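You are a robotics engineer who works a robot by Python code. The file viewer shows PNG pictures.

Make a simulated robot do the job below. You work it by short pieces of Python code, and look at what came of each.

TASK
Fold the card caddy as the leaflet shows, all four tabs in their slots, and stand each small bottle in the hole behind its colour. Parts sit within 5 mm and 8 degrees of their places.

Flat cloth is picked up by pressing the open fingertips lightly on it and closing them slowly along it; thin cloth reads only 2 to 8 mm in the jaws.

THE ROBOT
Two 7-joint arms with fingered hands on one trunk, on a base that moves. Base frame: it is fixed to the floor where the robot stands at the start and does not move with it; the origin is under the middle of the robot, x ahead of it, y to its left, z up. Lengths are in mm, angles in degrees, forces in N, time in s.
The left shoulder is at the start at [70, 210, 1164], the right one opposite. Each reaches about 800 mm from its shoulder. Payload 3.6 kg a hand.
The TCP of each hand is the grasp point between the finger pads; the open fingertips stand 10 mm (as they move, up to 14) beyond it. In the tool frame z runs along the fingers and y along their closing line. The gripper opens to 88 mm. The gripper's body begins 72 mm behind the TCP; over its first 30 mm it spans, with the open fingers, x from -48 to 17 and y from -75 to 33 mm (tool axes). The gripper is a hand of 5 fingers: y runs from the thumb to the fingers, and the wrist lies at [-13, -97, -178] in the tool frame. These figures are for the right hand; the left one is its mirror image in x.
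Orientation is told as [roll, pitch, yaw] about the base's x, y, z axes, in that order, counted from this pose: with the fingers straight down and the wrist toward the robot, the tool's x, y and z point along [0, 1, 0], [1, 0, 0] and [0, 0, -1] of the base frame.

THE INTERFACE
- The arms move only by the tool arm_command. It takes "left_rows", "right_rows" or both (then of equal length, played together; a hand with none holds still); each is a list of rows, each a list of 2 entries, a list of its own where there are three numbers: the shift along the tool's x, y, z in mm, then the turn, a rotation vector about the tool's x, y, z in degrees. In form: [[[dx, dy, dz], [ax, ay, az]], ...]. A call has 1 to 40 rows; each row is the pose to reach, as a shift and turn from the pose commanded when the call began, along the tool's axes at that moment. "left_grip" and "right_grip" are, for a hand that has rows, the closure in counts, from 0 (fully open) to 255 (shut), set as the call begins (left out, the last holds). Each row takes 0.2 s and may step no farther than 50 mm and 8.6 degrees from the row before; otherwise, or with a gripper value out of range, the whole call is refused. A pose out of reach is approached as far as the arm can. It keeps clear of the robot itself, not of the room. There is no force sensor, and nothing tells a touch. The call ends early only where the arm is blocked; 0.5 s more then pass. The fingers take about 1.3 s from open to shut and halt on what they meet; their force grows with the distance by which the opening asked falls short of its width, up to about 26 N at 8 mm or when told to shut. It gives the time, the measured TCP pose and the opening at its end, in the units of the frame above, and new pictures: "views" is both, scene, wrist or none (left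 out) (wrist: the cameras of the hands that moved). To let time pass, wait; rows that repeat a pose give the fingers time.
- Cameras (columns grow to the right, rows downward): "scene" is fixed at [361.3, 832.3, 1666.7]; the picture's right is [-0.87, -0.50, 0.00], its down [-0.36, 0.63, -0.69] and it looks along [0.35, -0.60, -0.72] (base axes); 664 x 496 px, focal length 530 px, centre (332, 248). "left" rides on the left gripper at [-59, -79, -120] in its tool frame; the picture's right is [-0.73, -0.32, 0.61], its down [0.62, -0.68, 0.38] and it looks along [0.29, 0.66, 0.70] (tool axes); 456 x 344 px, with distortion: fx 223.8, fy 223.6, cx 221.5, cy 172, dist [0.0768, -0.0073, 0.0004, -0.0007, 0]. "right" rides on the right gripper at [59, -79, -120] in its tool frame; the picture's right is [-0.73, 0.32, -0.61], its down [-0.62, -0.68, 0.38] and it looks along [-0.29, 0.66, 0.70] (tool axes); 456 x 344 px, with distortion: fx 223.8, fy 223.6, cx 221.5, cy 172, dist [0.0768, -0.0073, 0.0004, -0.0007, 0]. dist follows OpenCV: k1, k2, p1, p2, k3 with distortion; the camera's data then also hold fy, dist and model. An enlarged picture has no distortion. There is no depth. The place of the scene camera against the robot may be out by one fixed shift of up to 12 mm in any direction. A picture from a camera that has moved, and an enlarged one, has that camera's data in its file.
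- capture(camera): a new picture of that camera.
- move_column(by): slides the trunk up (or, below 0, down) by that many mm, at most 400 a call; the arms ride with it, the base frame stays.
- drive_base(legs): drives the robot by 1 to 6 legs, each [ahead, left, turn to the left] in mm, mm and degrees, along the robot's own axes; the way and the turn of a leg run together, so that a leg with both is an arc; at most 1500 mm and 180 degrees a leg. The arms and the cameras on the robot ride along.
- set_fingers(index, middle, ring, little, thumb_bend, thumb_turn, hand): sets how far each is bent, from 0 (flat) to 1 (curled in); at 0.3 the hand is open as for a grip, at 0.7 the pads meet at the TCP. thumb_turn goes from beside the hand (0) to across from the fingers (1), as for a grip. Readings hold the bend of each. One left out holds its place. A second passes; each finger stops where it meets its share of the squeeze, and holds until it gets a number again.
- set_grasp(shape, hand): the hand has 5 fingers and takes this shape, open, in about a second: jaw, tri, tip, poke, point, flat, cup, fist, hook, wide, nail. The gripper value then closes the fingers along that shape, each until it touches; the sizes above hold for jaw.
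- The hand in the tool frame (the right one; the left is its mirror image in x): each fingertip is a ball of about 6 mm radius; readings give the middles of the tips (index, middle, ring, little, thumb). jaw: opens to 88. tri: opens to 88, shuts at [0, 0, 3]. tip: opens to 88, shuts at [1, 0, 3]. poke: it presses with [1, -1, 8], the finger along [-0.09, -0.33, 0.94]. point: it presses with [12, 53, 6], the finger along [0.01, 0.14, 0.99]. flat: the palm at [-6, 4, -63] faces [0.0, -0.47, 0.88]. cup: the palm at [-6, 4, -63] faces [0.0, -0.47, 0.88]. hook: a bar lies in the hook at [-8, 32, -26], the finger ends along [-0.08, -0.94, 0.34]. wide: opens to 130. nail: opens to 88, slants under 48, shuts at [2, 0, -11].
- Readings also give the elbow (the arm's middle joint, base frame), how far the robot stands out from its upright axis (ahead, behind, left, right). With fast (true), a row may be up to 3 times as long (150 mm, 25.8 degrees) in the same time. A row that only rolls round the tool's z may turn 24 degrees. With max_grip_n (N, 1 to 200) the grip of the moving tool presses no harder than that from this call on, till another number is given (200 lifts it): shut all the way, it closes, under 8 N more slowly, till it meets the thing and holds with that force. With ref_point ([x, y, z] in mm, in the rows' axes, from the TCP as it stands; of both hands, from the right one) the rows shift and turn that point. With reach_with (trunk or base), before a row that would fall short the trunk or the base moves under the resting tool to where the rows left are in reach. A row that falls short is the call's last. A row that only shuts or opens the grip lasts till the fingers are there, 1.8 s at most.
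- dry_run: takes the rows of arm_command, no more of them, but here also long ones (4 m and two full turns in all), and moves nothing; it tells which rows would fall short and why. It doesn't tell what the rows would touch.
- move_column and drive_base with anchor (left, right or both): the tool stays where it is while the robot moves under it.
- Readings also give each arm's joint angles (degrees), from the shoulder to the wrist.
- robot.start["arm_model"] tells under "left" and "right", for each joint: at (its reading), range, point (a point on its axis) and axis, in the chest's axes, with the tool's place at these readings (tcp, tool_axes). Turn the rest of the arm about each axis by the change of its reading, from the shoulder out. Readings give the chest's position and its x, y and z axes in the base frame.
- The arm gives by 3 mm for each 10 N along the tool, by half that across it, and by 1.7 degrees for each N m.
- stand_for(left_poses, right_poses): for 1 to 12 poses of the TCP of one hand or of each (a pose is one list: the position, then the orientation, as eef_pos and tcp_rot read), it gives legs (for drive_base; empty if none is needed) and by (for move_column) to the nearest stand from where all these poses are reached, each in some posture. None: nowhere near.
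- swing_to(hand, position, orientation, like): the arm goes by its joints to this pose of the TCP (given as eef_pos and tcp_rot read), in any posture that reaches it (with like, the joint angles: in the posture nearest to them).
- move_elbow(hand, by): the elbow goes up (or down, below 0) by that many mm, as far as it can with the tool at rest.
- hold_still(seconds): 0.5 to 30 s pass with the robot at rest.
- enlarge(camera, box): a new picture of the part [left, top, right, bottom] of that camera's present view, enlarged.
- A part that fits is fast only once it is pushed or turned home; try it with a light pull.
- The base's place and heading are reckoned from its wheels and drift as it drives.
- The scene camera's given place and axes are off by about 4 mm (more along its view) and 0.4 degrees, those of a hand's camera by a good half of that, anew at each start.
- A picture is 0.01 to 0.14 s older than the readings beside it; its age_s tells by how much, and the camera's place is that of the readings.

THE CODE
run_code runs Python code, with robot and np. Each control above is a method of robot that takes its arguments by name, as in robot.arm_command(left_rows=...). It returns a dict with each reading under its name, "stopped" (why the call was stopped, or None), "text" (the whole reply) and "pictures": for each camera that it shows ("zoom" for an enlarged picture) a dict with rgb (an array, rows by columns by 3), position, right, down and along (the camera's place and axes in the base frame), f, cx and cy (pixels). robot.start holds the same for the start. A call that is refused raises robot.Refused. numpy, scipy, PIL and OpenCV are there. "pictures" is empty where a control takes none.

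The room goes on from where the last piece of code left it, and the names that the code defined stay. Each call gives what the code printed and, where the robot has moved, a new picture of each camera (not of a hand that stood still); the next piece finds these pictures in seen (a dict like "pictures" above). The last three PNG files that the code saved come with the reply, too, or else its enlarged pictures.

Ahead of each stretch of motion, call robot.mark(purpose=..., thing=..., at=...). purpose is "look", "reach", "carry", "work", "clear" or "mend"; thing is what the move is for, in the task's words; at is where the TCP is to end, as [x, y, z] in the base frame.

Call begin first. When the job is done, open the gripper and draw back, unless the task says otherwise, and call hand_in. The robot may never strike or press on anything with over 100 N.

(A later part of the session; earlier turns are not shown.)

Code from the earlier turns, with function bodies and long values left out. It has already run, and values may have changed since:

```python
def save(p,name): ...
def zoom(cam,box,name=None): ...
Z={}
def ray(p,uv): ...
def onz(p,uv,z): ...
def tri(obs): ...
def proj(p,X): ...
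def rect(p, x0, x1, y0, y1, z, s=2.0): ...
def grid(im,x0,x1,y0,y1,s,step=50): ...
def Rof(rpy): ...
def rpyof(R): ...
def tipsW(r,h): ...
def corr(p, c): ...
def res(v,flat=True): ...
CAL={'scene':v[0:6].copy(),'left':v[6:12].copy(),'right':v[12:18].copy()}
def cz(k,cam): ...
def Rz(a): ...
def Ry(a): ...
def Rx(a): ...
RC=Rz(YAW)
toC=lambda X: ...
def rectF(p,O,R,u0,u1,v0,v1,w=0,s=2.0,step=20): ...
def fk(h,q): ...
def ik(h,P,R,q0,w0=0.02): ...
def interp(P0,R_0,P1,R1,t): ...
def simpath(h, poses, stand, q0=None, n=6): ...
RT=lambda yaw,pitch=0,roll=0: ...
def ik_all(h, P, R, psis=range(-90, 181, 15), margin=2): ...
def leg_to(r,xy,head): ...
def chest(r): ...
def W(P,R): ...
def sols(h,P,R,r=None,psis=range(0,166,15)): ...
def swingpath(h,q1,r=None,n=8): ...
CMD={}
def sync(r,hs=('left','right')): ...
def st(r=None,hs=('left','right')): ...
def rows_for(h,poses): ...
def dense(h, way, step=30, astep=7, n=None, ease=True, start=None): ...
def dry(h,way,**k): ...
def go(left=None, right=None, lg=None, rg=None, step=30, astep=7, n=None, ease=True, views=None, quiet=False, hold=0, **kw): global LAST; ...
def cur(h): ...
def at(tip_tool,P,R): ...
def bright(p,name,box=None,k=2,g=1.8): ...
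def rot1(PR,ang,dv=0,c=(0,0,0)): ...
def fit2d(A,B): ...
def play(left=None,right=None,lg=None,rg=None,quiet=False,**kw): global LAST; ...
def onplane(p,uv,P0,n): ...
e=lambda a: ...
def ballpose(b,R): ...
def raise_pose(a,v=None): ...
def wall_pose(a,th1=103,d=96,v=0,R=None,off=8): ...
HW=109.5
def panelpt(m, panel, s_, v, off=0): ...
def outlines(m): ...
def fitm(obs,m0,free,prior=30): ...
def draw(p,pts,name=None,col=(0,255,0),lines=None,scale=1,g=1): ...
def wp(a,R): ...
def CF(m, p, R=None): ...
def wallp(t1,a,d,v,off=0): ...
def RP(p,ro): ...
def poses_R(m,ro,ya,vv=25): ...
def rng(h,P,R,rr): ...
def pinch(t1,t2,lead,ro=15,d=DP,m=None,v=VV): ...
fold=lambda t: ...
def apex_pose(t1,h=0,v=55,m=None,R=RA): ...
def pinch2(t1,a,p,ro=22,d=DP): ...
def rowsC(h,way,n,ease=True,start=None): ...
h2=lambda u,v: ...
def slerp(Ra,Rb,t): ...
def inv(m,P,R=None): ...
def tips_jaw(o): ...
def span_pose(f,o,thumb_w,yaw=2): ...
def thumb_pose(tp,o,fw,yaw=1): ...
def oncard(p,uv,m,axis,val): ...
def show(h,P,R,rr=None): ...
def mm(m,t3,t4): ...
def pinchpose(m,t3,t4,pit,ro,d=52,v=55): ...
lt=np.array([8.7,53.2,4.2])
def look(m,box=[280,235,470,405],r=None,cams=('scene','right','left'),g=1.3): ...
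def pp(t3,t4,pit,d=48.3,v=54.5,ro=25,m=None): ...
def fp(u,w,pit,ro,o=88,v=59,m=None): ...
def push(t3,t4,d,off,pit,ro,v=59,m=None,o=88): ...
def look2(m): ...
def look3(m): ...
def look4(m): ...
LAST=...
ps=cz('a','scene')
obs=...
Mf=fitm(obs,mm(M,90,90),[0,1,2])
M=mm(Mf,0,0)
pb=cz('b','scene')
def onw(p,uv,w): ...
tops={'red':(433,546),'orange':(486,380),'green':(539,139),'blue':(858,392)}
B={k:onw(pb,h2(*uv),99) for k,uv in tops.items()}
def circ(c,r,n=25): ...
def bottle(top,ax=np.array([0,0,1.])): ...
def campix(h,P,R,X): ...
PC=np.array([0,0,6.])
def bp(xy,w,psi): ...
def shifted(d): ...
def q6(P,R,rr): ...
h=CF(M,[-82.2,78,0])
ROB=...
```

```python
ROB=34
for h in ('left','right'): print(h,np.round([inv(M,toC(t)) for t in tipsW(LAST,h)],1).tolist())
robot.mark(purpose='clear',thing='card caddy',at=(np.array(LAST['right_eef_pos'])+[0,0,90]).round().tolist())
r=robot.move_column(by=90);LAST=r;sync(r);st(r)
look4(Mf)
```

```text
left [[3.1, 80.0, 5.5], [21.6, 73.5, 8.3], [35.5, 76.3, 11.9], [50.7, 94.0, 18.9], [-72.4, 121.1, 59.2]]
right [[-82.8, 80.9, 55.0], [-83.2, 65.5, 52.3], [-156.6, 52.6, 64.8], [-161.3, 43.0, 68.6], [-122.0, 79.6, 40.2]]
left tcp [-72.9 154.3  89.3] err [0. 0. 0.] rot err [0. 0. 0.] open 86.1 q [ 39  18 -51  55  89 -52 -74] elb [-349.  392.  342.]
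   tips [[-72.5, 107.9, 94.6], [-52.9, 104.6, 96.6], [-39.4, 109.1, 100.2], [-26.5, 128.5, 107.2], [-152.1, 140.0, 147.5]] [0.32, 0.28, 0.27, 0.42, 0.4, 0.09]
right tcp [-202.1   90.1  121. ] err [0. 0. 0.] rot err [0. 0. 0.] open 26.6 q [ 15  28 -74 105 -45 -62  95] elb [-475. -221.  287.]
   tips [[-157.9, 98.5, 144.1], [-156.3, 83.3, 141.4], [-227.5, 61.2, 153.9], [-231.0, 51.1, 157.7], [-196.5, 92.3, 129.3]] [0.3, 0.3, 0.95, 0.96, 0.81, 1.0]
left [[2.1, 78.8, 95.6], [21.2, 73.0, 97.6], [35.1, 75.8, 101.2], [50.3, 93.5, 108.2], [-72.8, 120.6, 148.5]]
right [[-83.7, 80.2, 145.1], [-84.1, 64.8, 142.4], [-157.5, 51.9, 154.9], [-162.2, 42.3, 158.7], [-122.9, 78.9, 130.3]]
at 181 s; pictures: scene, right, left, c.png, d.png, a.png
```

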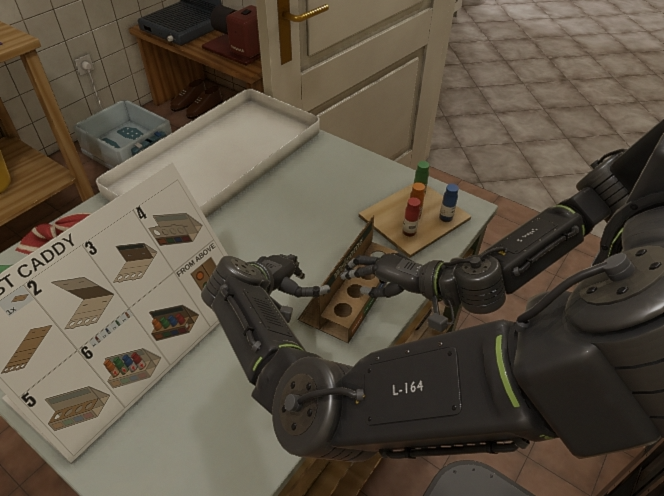

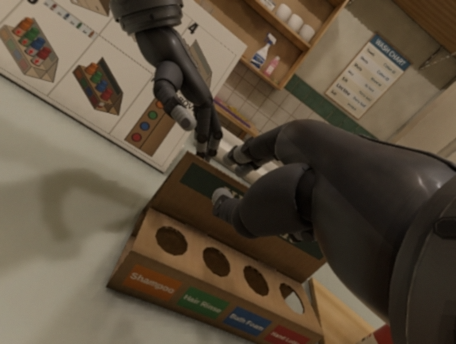

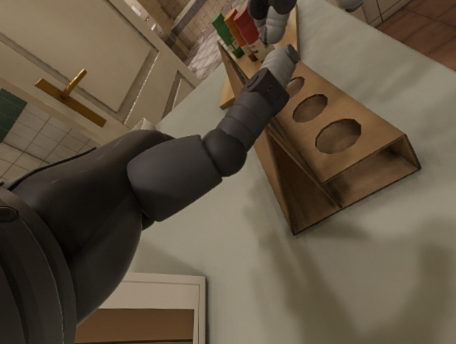

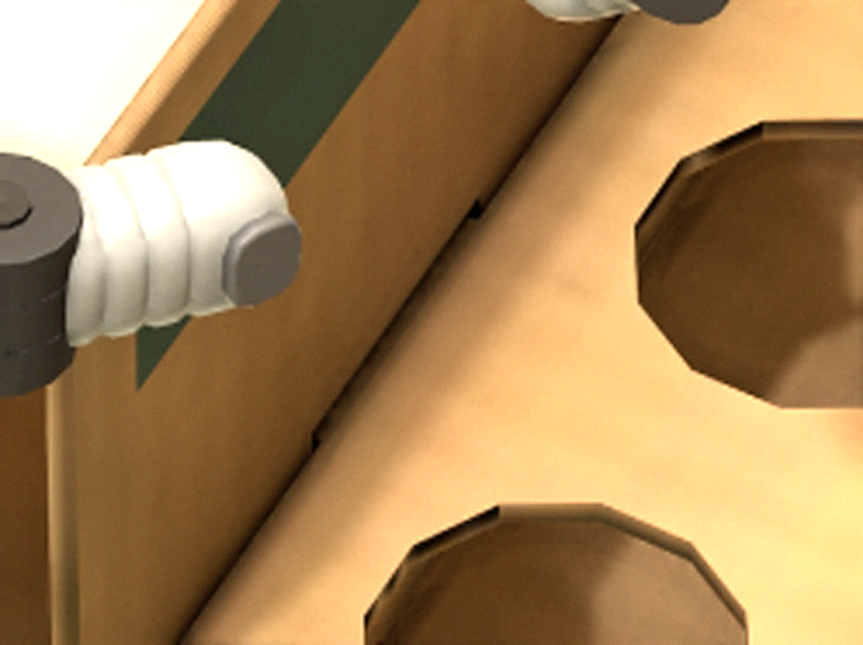

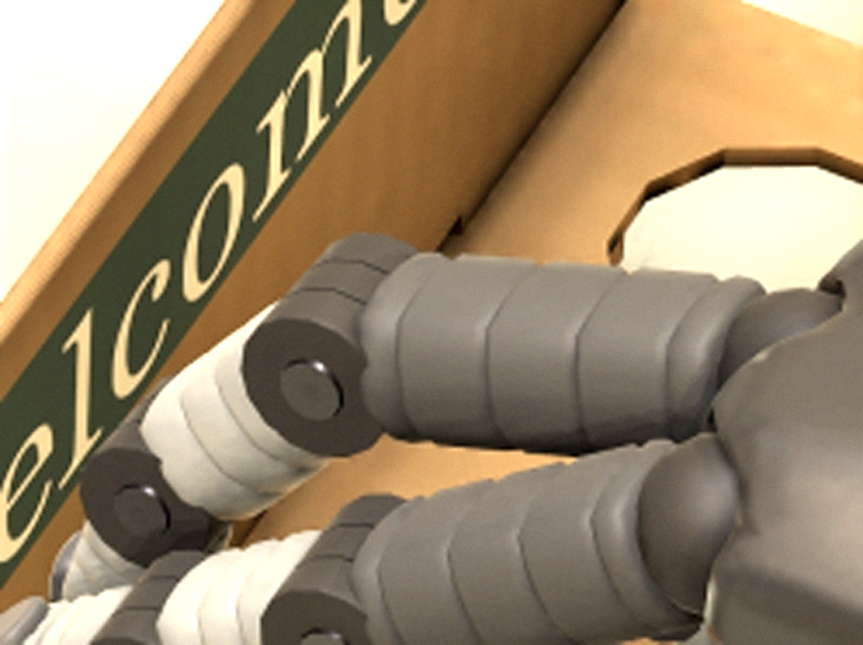

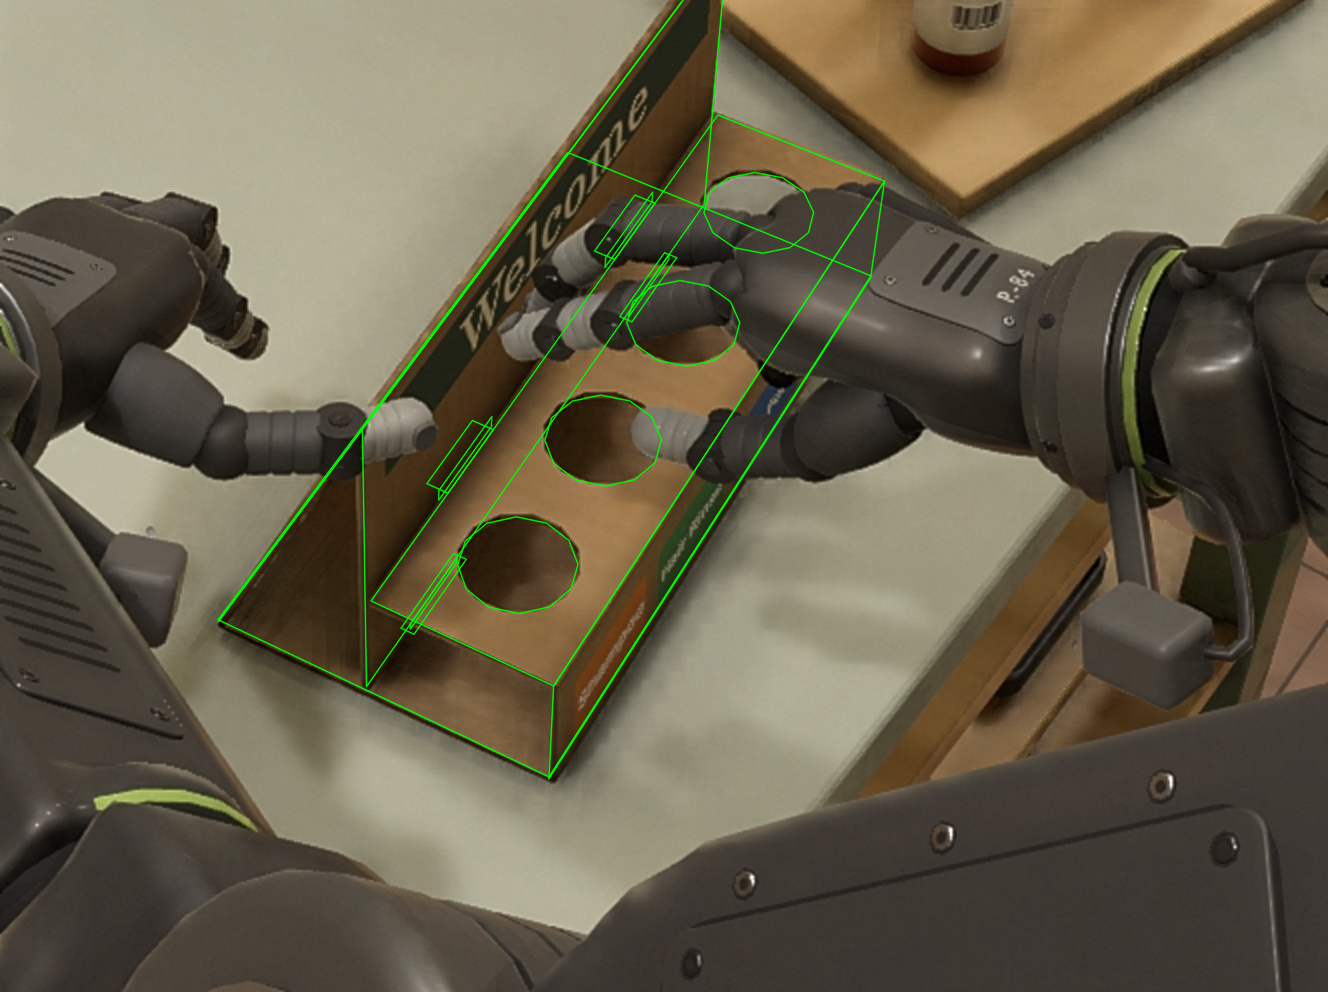

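```python
Z['l1']=robot.capture(camera='left')['pictures']['left'];Z['r1']=robot.capture(camera='right')['pictures']['right']
Z['l2']=zoom('left',[270,140,370,240]);draw(cz('l2','left'),[],'l2.png',scale=2.2,g=2.6)
Z['l3']=zoom('left',[255,50,435,240]);draw(cz('l3','left'),[],'l3.png',scale=2.6,g=1.8,lines=outlines(Mf))
Z['r2']=zoom('right',[100,190,330,344]);draw(cz('r2','right'),[],'r2.png',scale=2.6,g=1.8,lines=outlines(Mf))
print(Z['l3']['rgb'].shape,Z['r2']['rgb'].shape)
```

```text
(347, 456, 3) (347, 456, 3)
at 181 s; pictures: l2.png, l3.png, r2.png
```

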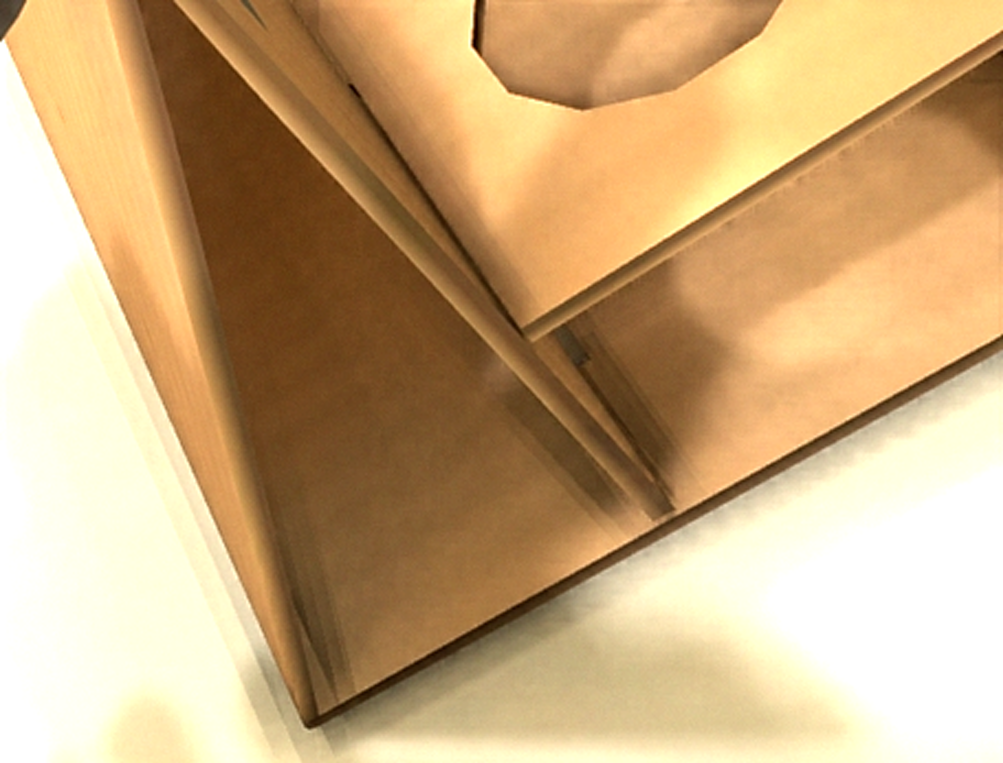

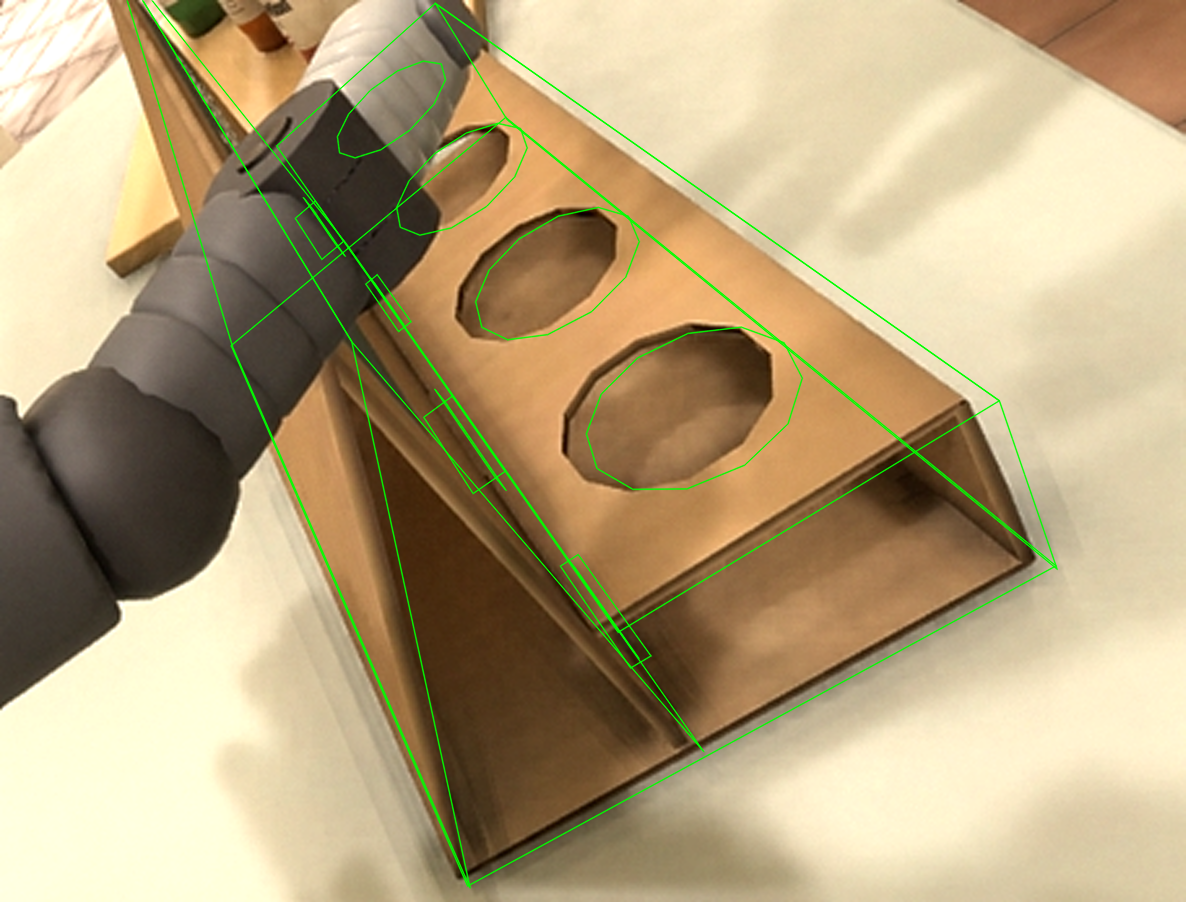

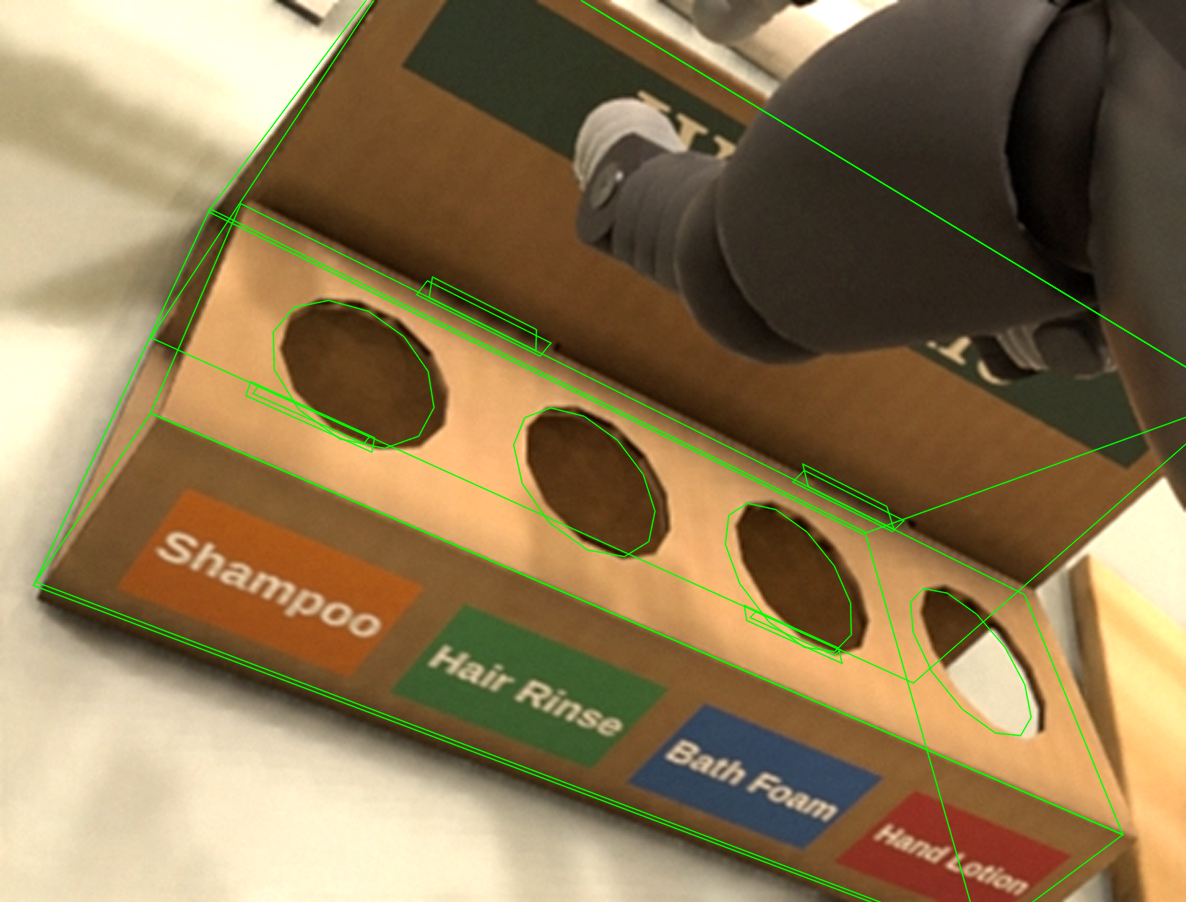

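```python
hs=lambda u,v,s_:(np.array([u,v])+.5)/s_-.5
pr=cz('r2','right');pl=cz('l3','left')
oR=[(pr,hs(*uv,2.6),'shelf',28.3,v,1) for uv,v in (((363,374),78),((597,482),26),((801,577),-26),((982,662),-78))]+[(pr,hs(158,416,2.6),'front',46,HW,1),(pr,hs(40,598,2.6),'base',111,HW,1),(pr,hs(1135,836,2.6),'front',46,-HW,1)]
oL=[(pl,hs(668,407,2.6),'shelf',28.3,78,1),(pl,hs(538,273,2.6),'shelf',28.3,26,1),(pl,hs(968,401,2.6),'front',46,HW,0.5),(pl,hs(1035,563,2.6),'base',111,HW,0),(pl,hs(460,877,2.6),'base',0,HW,0)]
MR=fitm(oR,Mf,[0,1,2]);ML=fitm(oL,Mf,[0,1,2]);MS=Mf.copy()
print('orange hole',[np.round(CF(m,[-82.2,78,0]),1) for m in (MS,MR,ML)])
def path_to(k,psi):
    g=bp(B[k],91.3,psi);return g,(g[0]-g[1][:,2]*45,g[1])
PSI={'orange':-30,'green':-35,'blue':-40,'red':-35}
g,hov=path_to('orange',PSI['orange'])
PR,RR=cur('right')
mid=(np.array([-190,-80,150.]),slerp(RR,hov[1],0.55))
rowsR=rowsC('right',[mid,hov],13)
PL,RL=cur('left')
Lpark=(CF(M,[-20,205,75]),RT(-62,-15))
print([campix('left',*Lpark,CF(M,[-82,v,50])) for v in (78,26,-26,-78)],np.round(inv(M,Lpark[0]+Lpark[1]@np.array(LAST['left_fingertips'][4]))),np.round(Lpark[0]+Lpark[1]@np.array([45,20,-65])))
rowsL=rowsC('left',[Lpark],7)+[Lpark]*6
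r=robot.dry_run(left_rows=rows_for('left',[W(*x) for x in rowsL]),right_rows=rows_for('right',[W(*x) for x in rowsR]));print(r['text'][:200])
for P,R in rowsR: print(np.round(P),np.round(P+R@np.array([0,-29,6])),np.round(P+R@np.array([-7,29,6])))
```

```text
fit [-64.8  27.6   7.2 112.8 157.2  90.   90. ] max px 2.2
fit [-62.5  27.    7.  112.8 157.2  90.   90. ] max px 2.1
orange hole [array([-156.1,   96.5,   -1. ]), array([-156.1,   94.6,   -1. ]), array([-153.6,   94.4,   -1. ])]
[[307, 93, 241], [301, 69, 287], [296, 51, 334], [292, 37, 383]] [-98. 183. 133.] [-69. 249. 142.]
every row is in reach
left fingertips at the last pose, as now bent (base frame): [[712.0, 381.0, 906.0], [731.0, 382.0, 909.0], [744.0, 387.0, 913.0], [754.0, 410.0, 919.0], [627.0, 405.0, 956.0]]
ri
[-201.   71.  124.] [-224.   73.  106.] [-172.   64.  131.]
[-199.   47.  128.] [-222.   51.  110.] [-170.   39.  134.]
[-197.   20.  133.] [-221.   25.  116.] [-168.   11.  137.]
[-195.  -10.  138.] [-219.   -3.  122.] [-167.  -20.  141.]
[-193.  -42.  143.] [-217.  -33.  129.] [-165.  -53.  145.]
[-190.  -75.  149.] [-215.  -64.  136.] [-163.  -88.  148.]
[-181. -107.  148.] [-206.  -95.  136.] [-154. -121.  146.]
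[-171. -139.  145.] [-195. -126.  135.] [-144. -154.  141.]
[-161. -170.  142.] [-185. -156.  133.] [-135. -185.  137.]
[-152. -199.  140.] [-176. -183.  132.] [-126. -214.  134.]
[-143. -225.  137.] [-167. -209.  130.] [-118. -241.  130.]
[-136. -248.  135.] [-159. -231.  129.] [-112. -264.  127.]
[-130. -266.  134.] [-153. -249.  129.] [-106. -283.  125.]
at 181 s; pictures: scene
```

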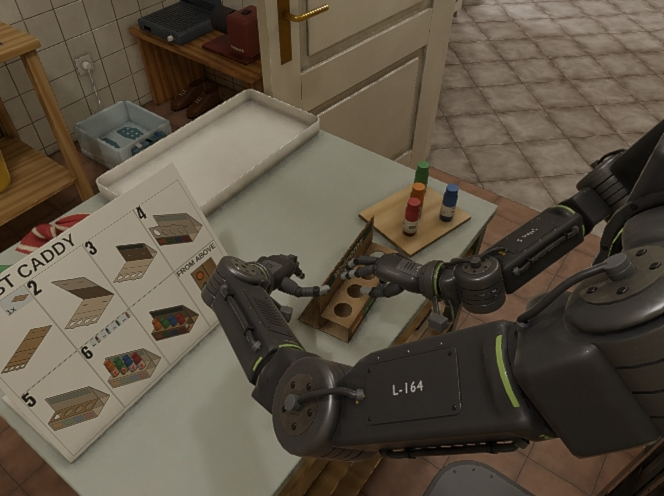

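```python
M=mm((MR+ML+MS)/3,0,0);A=Rz(M[2]);Mf=mm(M,90,90)
Lpark=(CF(M,[-8,200,75]),RT(-47,-14))
print([campix('left',*Lpark,CF(M,[-82,v,50])) for v in (78,26,-26,-78)],np.round(inv(M,Lpark[0]+Lpark[1]@np.array(LAST['left_fingertips'][4]))))
rowsL=rowsC('left',[Lpark],7)+[Lpark]*6
r=robot.dry_run(left_rows=rows_for('left',[W(*x) for x in rowsL]));assert r['text'].startswith('every'),r['text']
robot.mark(purpose='reach',thing='orange bottle',at=W(*g)[0].round().tolist())
r=play(rowsL,rowsR,rg=int(255*(1-46/88)),max_grip_n=16)
print(r['right_fingertips'],r['right_shape'])
def lookpick(k):
    Z['r1']=robot.capture(camera='right')['pictures']['right']
    uv=proj(cz('r1','right'),W(B[k],np.eye(3))[0])[0]
    Z['r2']=zoom('right',[uv[0]-50,uv[1]-40,uv[0]+50,uv[1]+60])
    draw(cz('r2','right'),list(tipsW(LAST,'right')),'r2.png',scale=2,g=1.5,lines=bottle(B[k]))
    Z['b']=zoom('scene',[385,132,505,242]);draw(cz('b','scene'),list(tipsW(LAST,'right')),'b.png',scale=2,g=1.5,lines=bottle(B[k]))
lookpick('orange')
```

```text
[[362, 80, 215], [361, 43, 259], [361, 15, 305], [361, -8, 353]] [-77. 158. 133.]
t 184.8
left tcp [-96.4 225.9  74.2] err [0.4 0.5 0.2] rot err [ 0.1 -0.1  0. ] open 97.0 q [ 22  32 -46  79  66 -28 -34] elb [-428.  462.  318.]
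   tips [[-70.5, 186.0, 82.6], [-54.2, 193.7, 84.4], [-45.0, 204.6, 87.9], [-44.1, 228.1, 94.0], [-167.9, 178.3, 138.2]] [0.32, 0.28, 0.27, 0.42, 0.34, 0.08]
right tcp [-129.3 -268.7  134.9] err [ 0.6 -2.4  1.3] rot err [-0.1  0.2 -0.1] open 46.6 q [ 22  70 -60  93  11 -16 114] elb [-495. -386.  449.]
   tips [[-100.3, -276.9, 136.2], [-106.2, -287.3, 128.3], [-156.2, -302.7, 160.9], [-162.9, -313.0, 160.8], [-154.7, -251.9, 132.2]] [0.49, 0.49, 0.95, 0.96, 0.49, 1.0]
[[6.9, 29.2, 3.0], [-7.4, 29.3, 2.9], [-21.2, -6.3, -45.5], [-31.5, -6.9, -52.3], [-0.1, -30.4, 3.3]] tri
at 185 s; pictures: scene, right, left, r2.png, b.png
```

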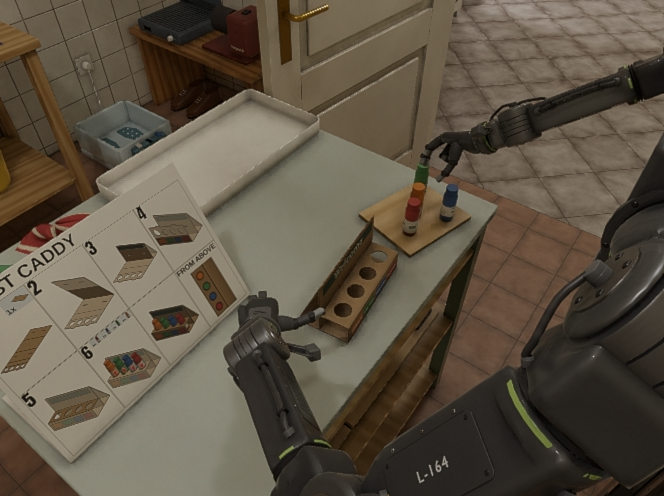

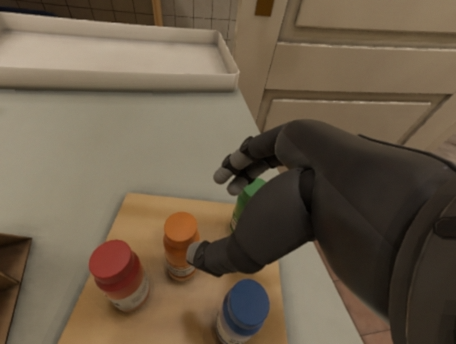

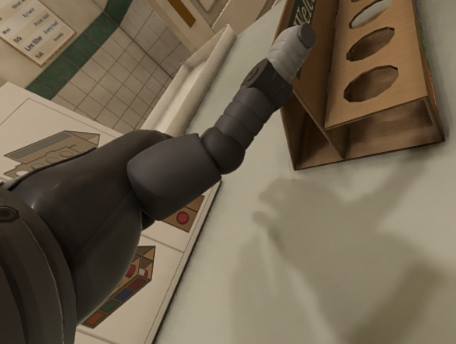

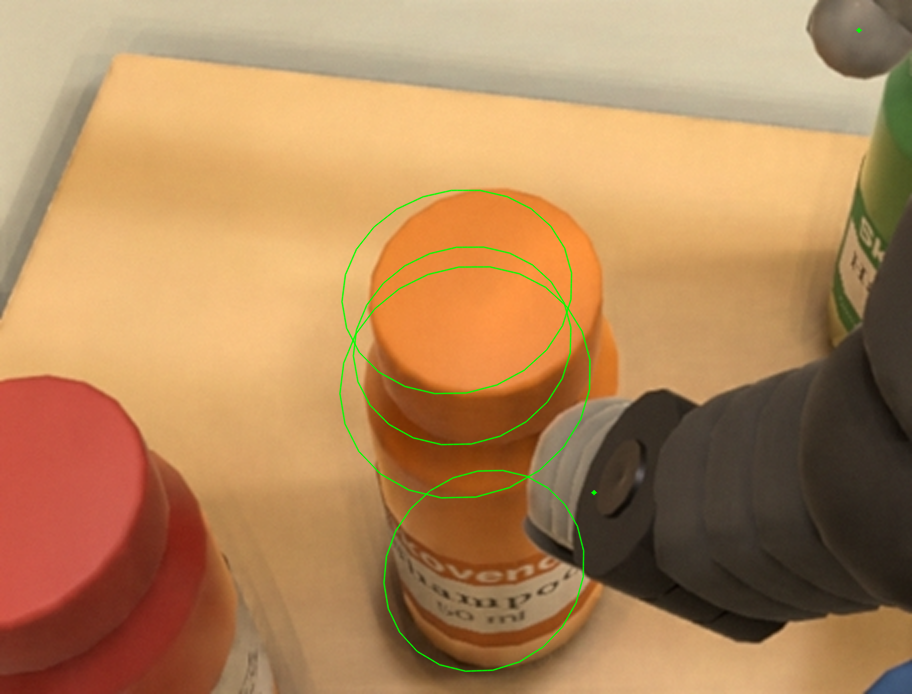

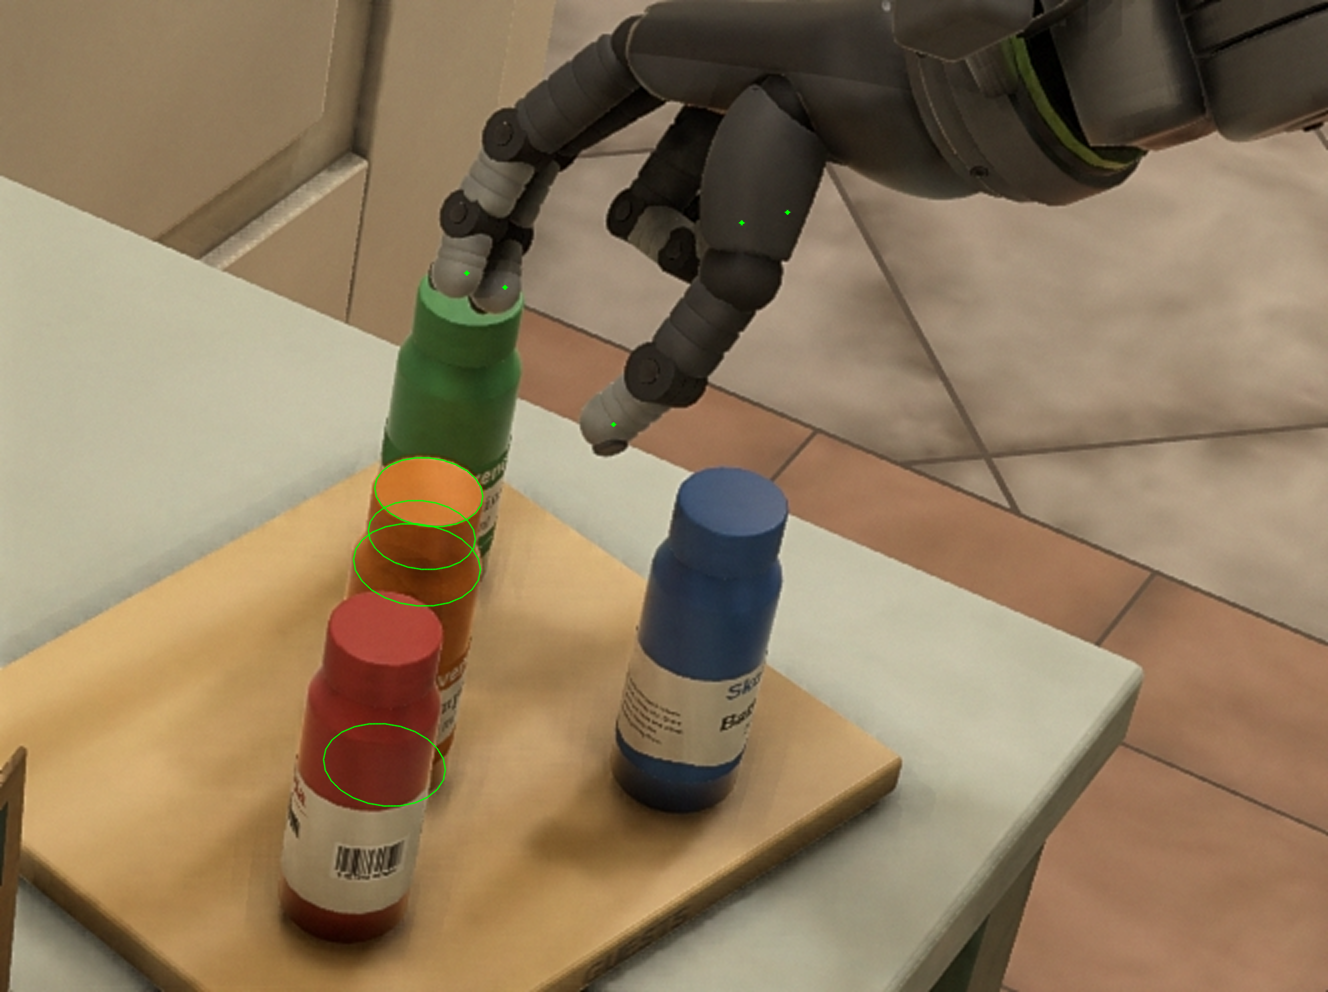

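```python
pr=cz('r2','right');pb=cz('b','scene')
print('right on 99',onw(pr,h2(487,291),99))
def tri2(obs):
    Am=np.zeros((3,3));b=np.zeros(3)
    for p,uv in obs:
        o,d=ray(p,uv);d=d/np.linalg.norm(d);Q=np.eye(3)-np.outer(d,d);Am+=Q;b+=Q@o
    return toC(np.linalg.solve(Am,b))
print('tri',tri2([(pr,h2(487,291)),(pb,h2(428,491))]))
# thumb and index tips as the scene camera sees them, against the readings
for uv,i in (((455,274),0),((497,288),1),((604,424),4)):
    T=tipsW(LAST,'right')[i];o,d=ray(pb,h2(*uv));d/=np.linalg.norm(d);print(i,np.round((o+d*((T-o)@d)-T)@RC,1))
Z['r3']=zoom('right',[70,180,290,344]);draw(cz('r3','right'),[],'r3.png',scale=2.4,g=1.5,lines=sum([bottle(B[k]+[-0.5,-3,0]) for k in ('red','orange','blue')],[]))
```

```text
right on 99 [-116.61 -244.77   99.  ]
tri [-114.44 -244.81   95.95]
0 [ 2.2  1.5 -0.6]
1 [ 1.5  1.  -0.4]
4 [ 1.8  1.  -0.3]
at 185 s; pictures: r3.png
```

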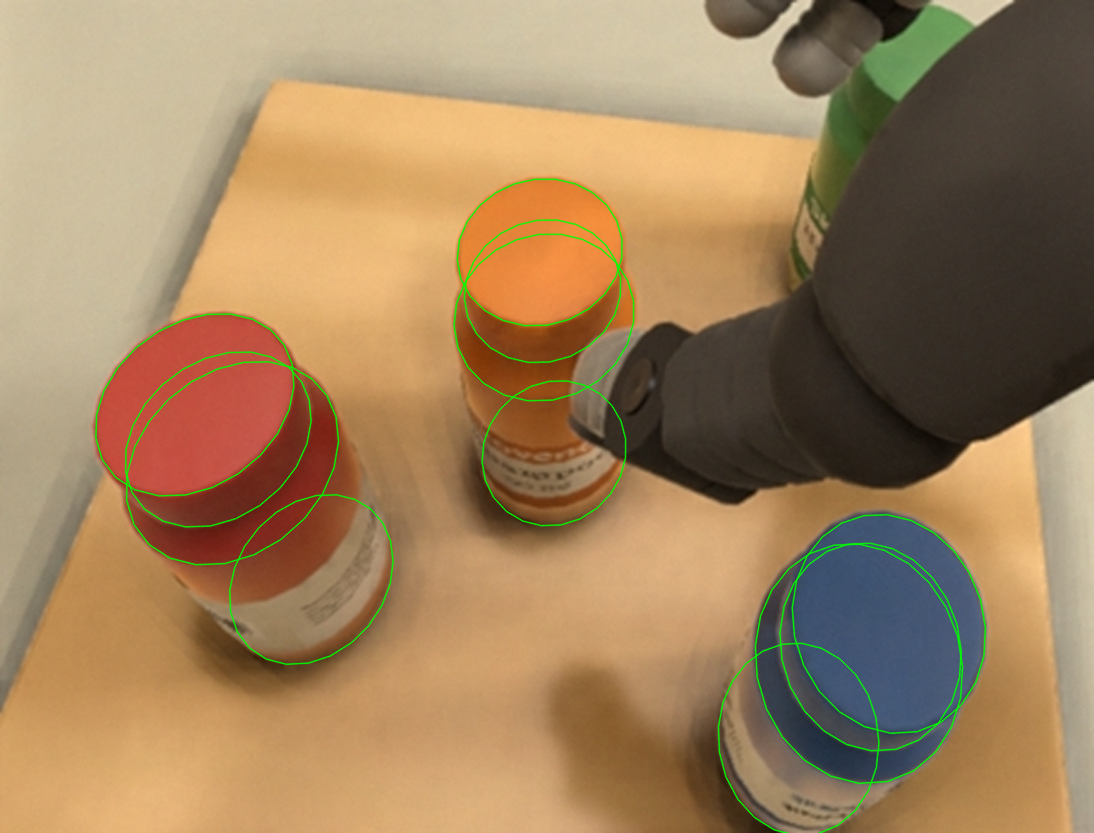

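```python
for k in B: B[k]=B[k]+[-0.7,-3.1,0]
PC=np.array([0,0,3.2])
def err(h='right'): return (np.array(LAST[h+'_eef_pos'])-CMD[h][0])@RC
def pinchC(): return toC(np.array(LAST['right_eef_pos'])+Rof(LAST['right_tcp_rot'])@PC)
def grasp(k):
    g=bp(B[k],91.4,PSI[k]);g=(g[0]-err(),g[1])
    r=go(right=[g],n=4,quiet=True)
    d=np.array([B[k][0],B[k][1],91.4])-pinchC();print('off',np.round(d,1))
    if np.abs(d).max()>3: return False
    r=play(right=[(g[0]+d*(np.abs(d).max()>0.8),g[1])],rg=255,max_grip_n=16)
    print(r['right_fingertips'],np.round(pinchC(),1));return True
ok=grasp('orange')
lookpick('orange')
```

```text
off [ 2.1 -2.4 -0.1]
t 187.1
right tcp [-115.9 -246.7   93.9] err [-0.3 -0.5  1.3] rot err [-0.1  0.2 -0.1] open 28.4 q [ 22  62 -60  85   5 -15 115] elb [-478. -362.  408.]
   tips [[-96.0, -249.9, 95.7], [-101.7, -260.0, 86.8], [-142.9, -280.7, 119.9], [-149.6, -291.0, 119.8], [-133.5, -233.4, 91.4]] [0.58, 0.58, 0.95, 0.96, 0.56, 1.0]
[[7.0, 18.9, 2.5], [-7.6, 19.0, 3.4], [-21.2, -6.3, -45.5], [-31.5, -6.9, -52.3], [0.8, -21.9, 3.6]] [-115.  -245.1   91.2]
at 187 s; pictures: scene, right, r2.png, b.png
```

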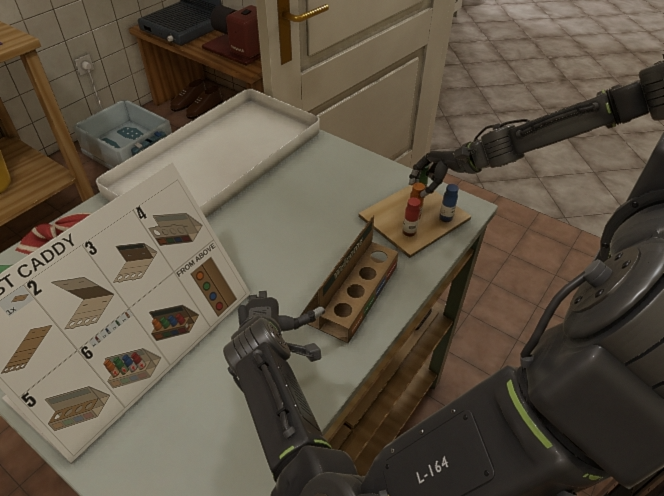

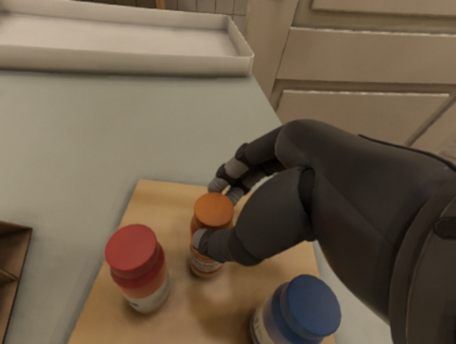

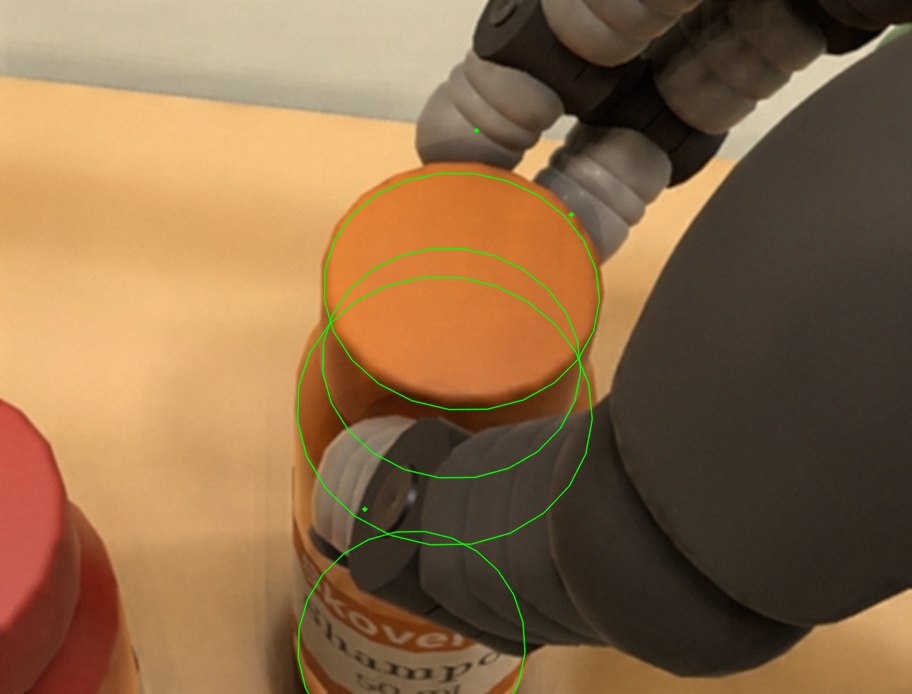

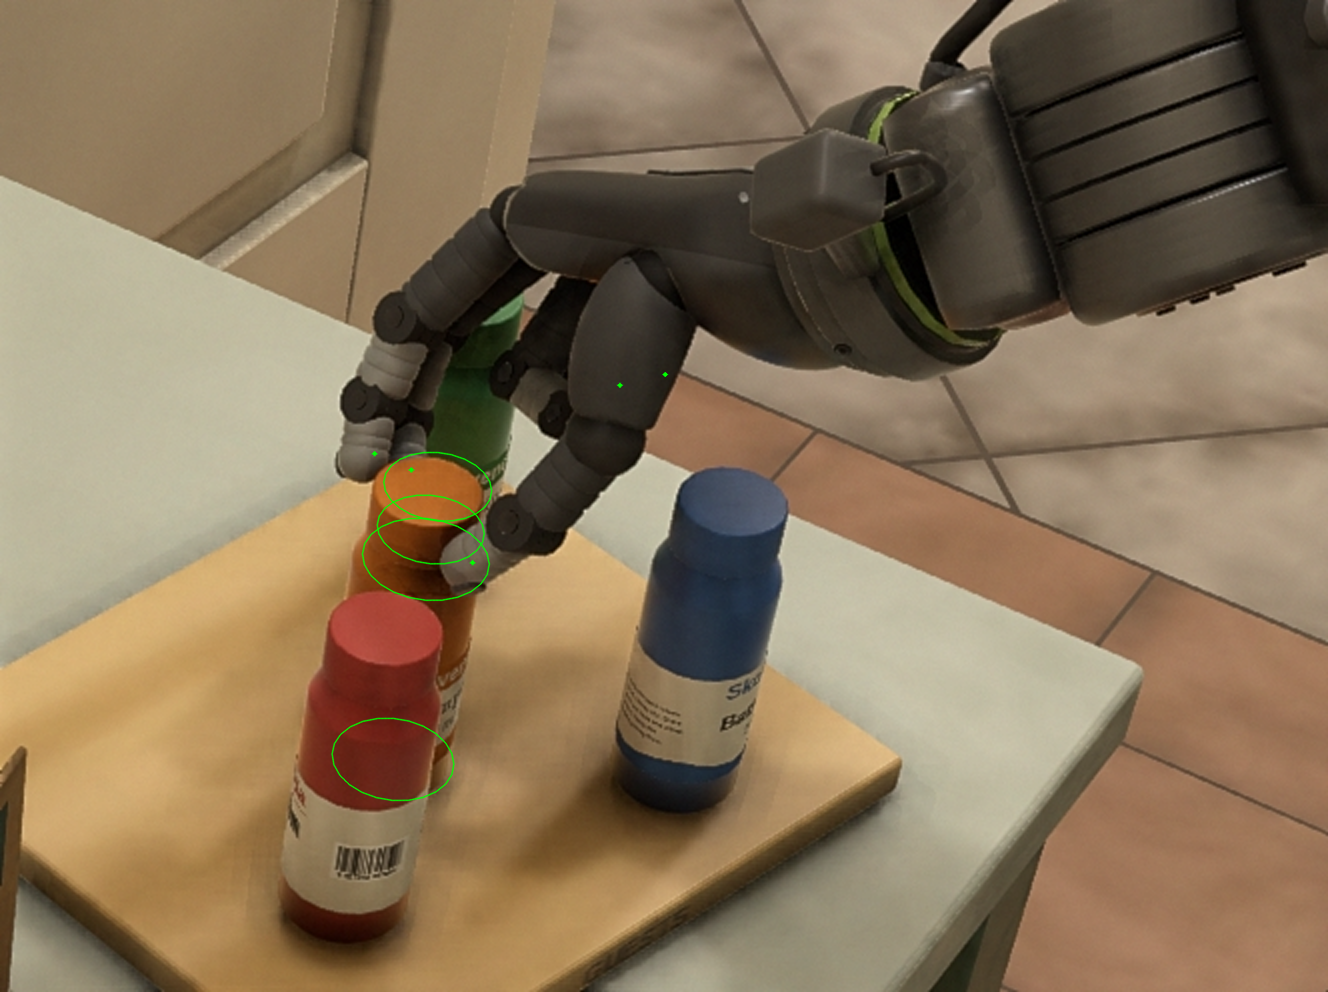

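```python
HV={'orange':78,'green':26,'blue':-26,'red':-78}
def hole(k,m=None): return CF(M if m is None else m,[-82.2,HV[k],0])
PP={'orange':-42,'green':-46,'blue':-48,'red':-48}
def carry(k,vias,n):
    h=hole(k);p1=M[2]+PP[k];p0=PSI[k]
    way=[bp(x[:2],x[2],p0+(p1-p0)*f) for *x,f in vias]+[bp(h,137,p1)]
    rows=rowsC('right',way,n)
    r=robot.dry_run(right_rows=rows_for('right',[W(*x) for x in rows+[bp(h,110,p1),bp(h,83,p1)]]));assert r['text'].startswith('every'),r['text']
    robot.mark(purpose='carry',thing=k+' bottle',at=W(*bp(h,83,p1))[0].round().tolist())
    return play(right=rows)
def lookhole(k,dz=82.3):
    c=pinchC();top=c+[0,0,90-dz];L=bottle(top)[2:]+[circ(hole(k)+[0,0,46.6],17.25)]
    X=W(hole(k)+[0,0,58],np.eye(3))[0]
    for cam,hw in (('left',42),('right',48),('scene',20)):
        p=robot.capture(camera=cam)['pictures'][cam];uv=proj(corr(p,CAL[cam]),X)[0]
        H,Wd=p['rgb'].shape[:2]
        x0=int(np.clip(uv[0]-hw*1.3,0,Wd-2.6*hw));y0=int(np.clip(uv[1]-hw,0,H-2*hw))
        Z[cam+'h']=zoom(cam,[x0,y0,x0+2.6*hw,y0+2*hw]);draw(cz(cam+'h',cam),[],cam+'.png',lines=L,scale=2,g=1.7)
    print('pinch',np.round(c,1),'hole',np.round(hole(k),1))
r=carry('orange',[(-115.5,-245,150,0),(-121,-234,191,0.1),(-140,-170,192,0.3),(-157,-20,168,0.7),(-158,80,148,1)],17)
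lookhole('orange')
```

```text
t 191.8
right tcp [-156.1   94.6  139.9] err [0.2 0.9 0.2] rot err [0.  0.2 0.2] open 17.8 q [ 27  25 -72 105 -13 -74 123] elb [-415. -209.  306.]
   tips [[-139.9, 94.3, 141.5], [-146.6, 83.5, 132.8], [-186.7, 56.7, 174.1], [-193.3, 48.5, 172.5], [-170.3, 105.1, 137.5]] [0.62, 0.63, 1.0, 1.0, 0.6, 1.0]
pinch [-155.1   96.1  137.2] hole [-155.3   95.2   -1. ]
at 192 s; pictures: scene, right, left.png, right.png, scene.png
```

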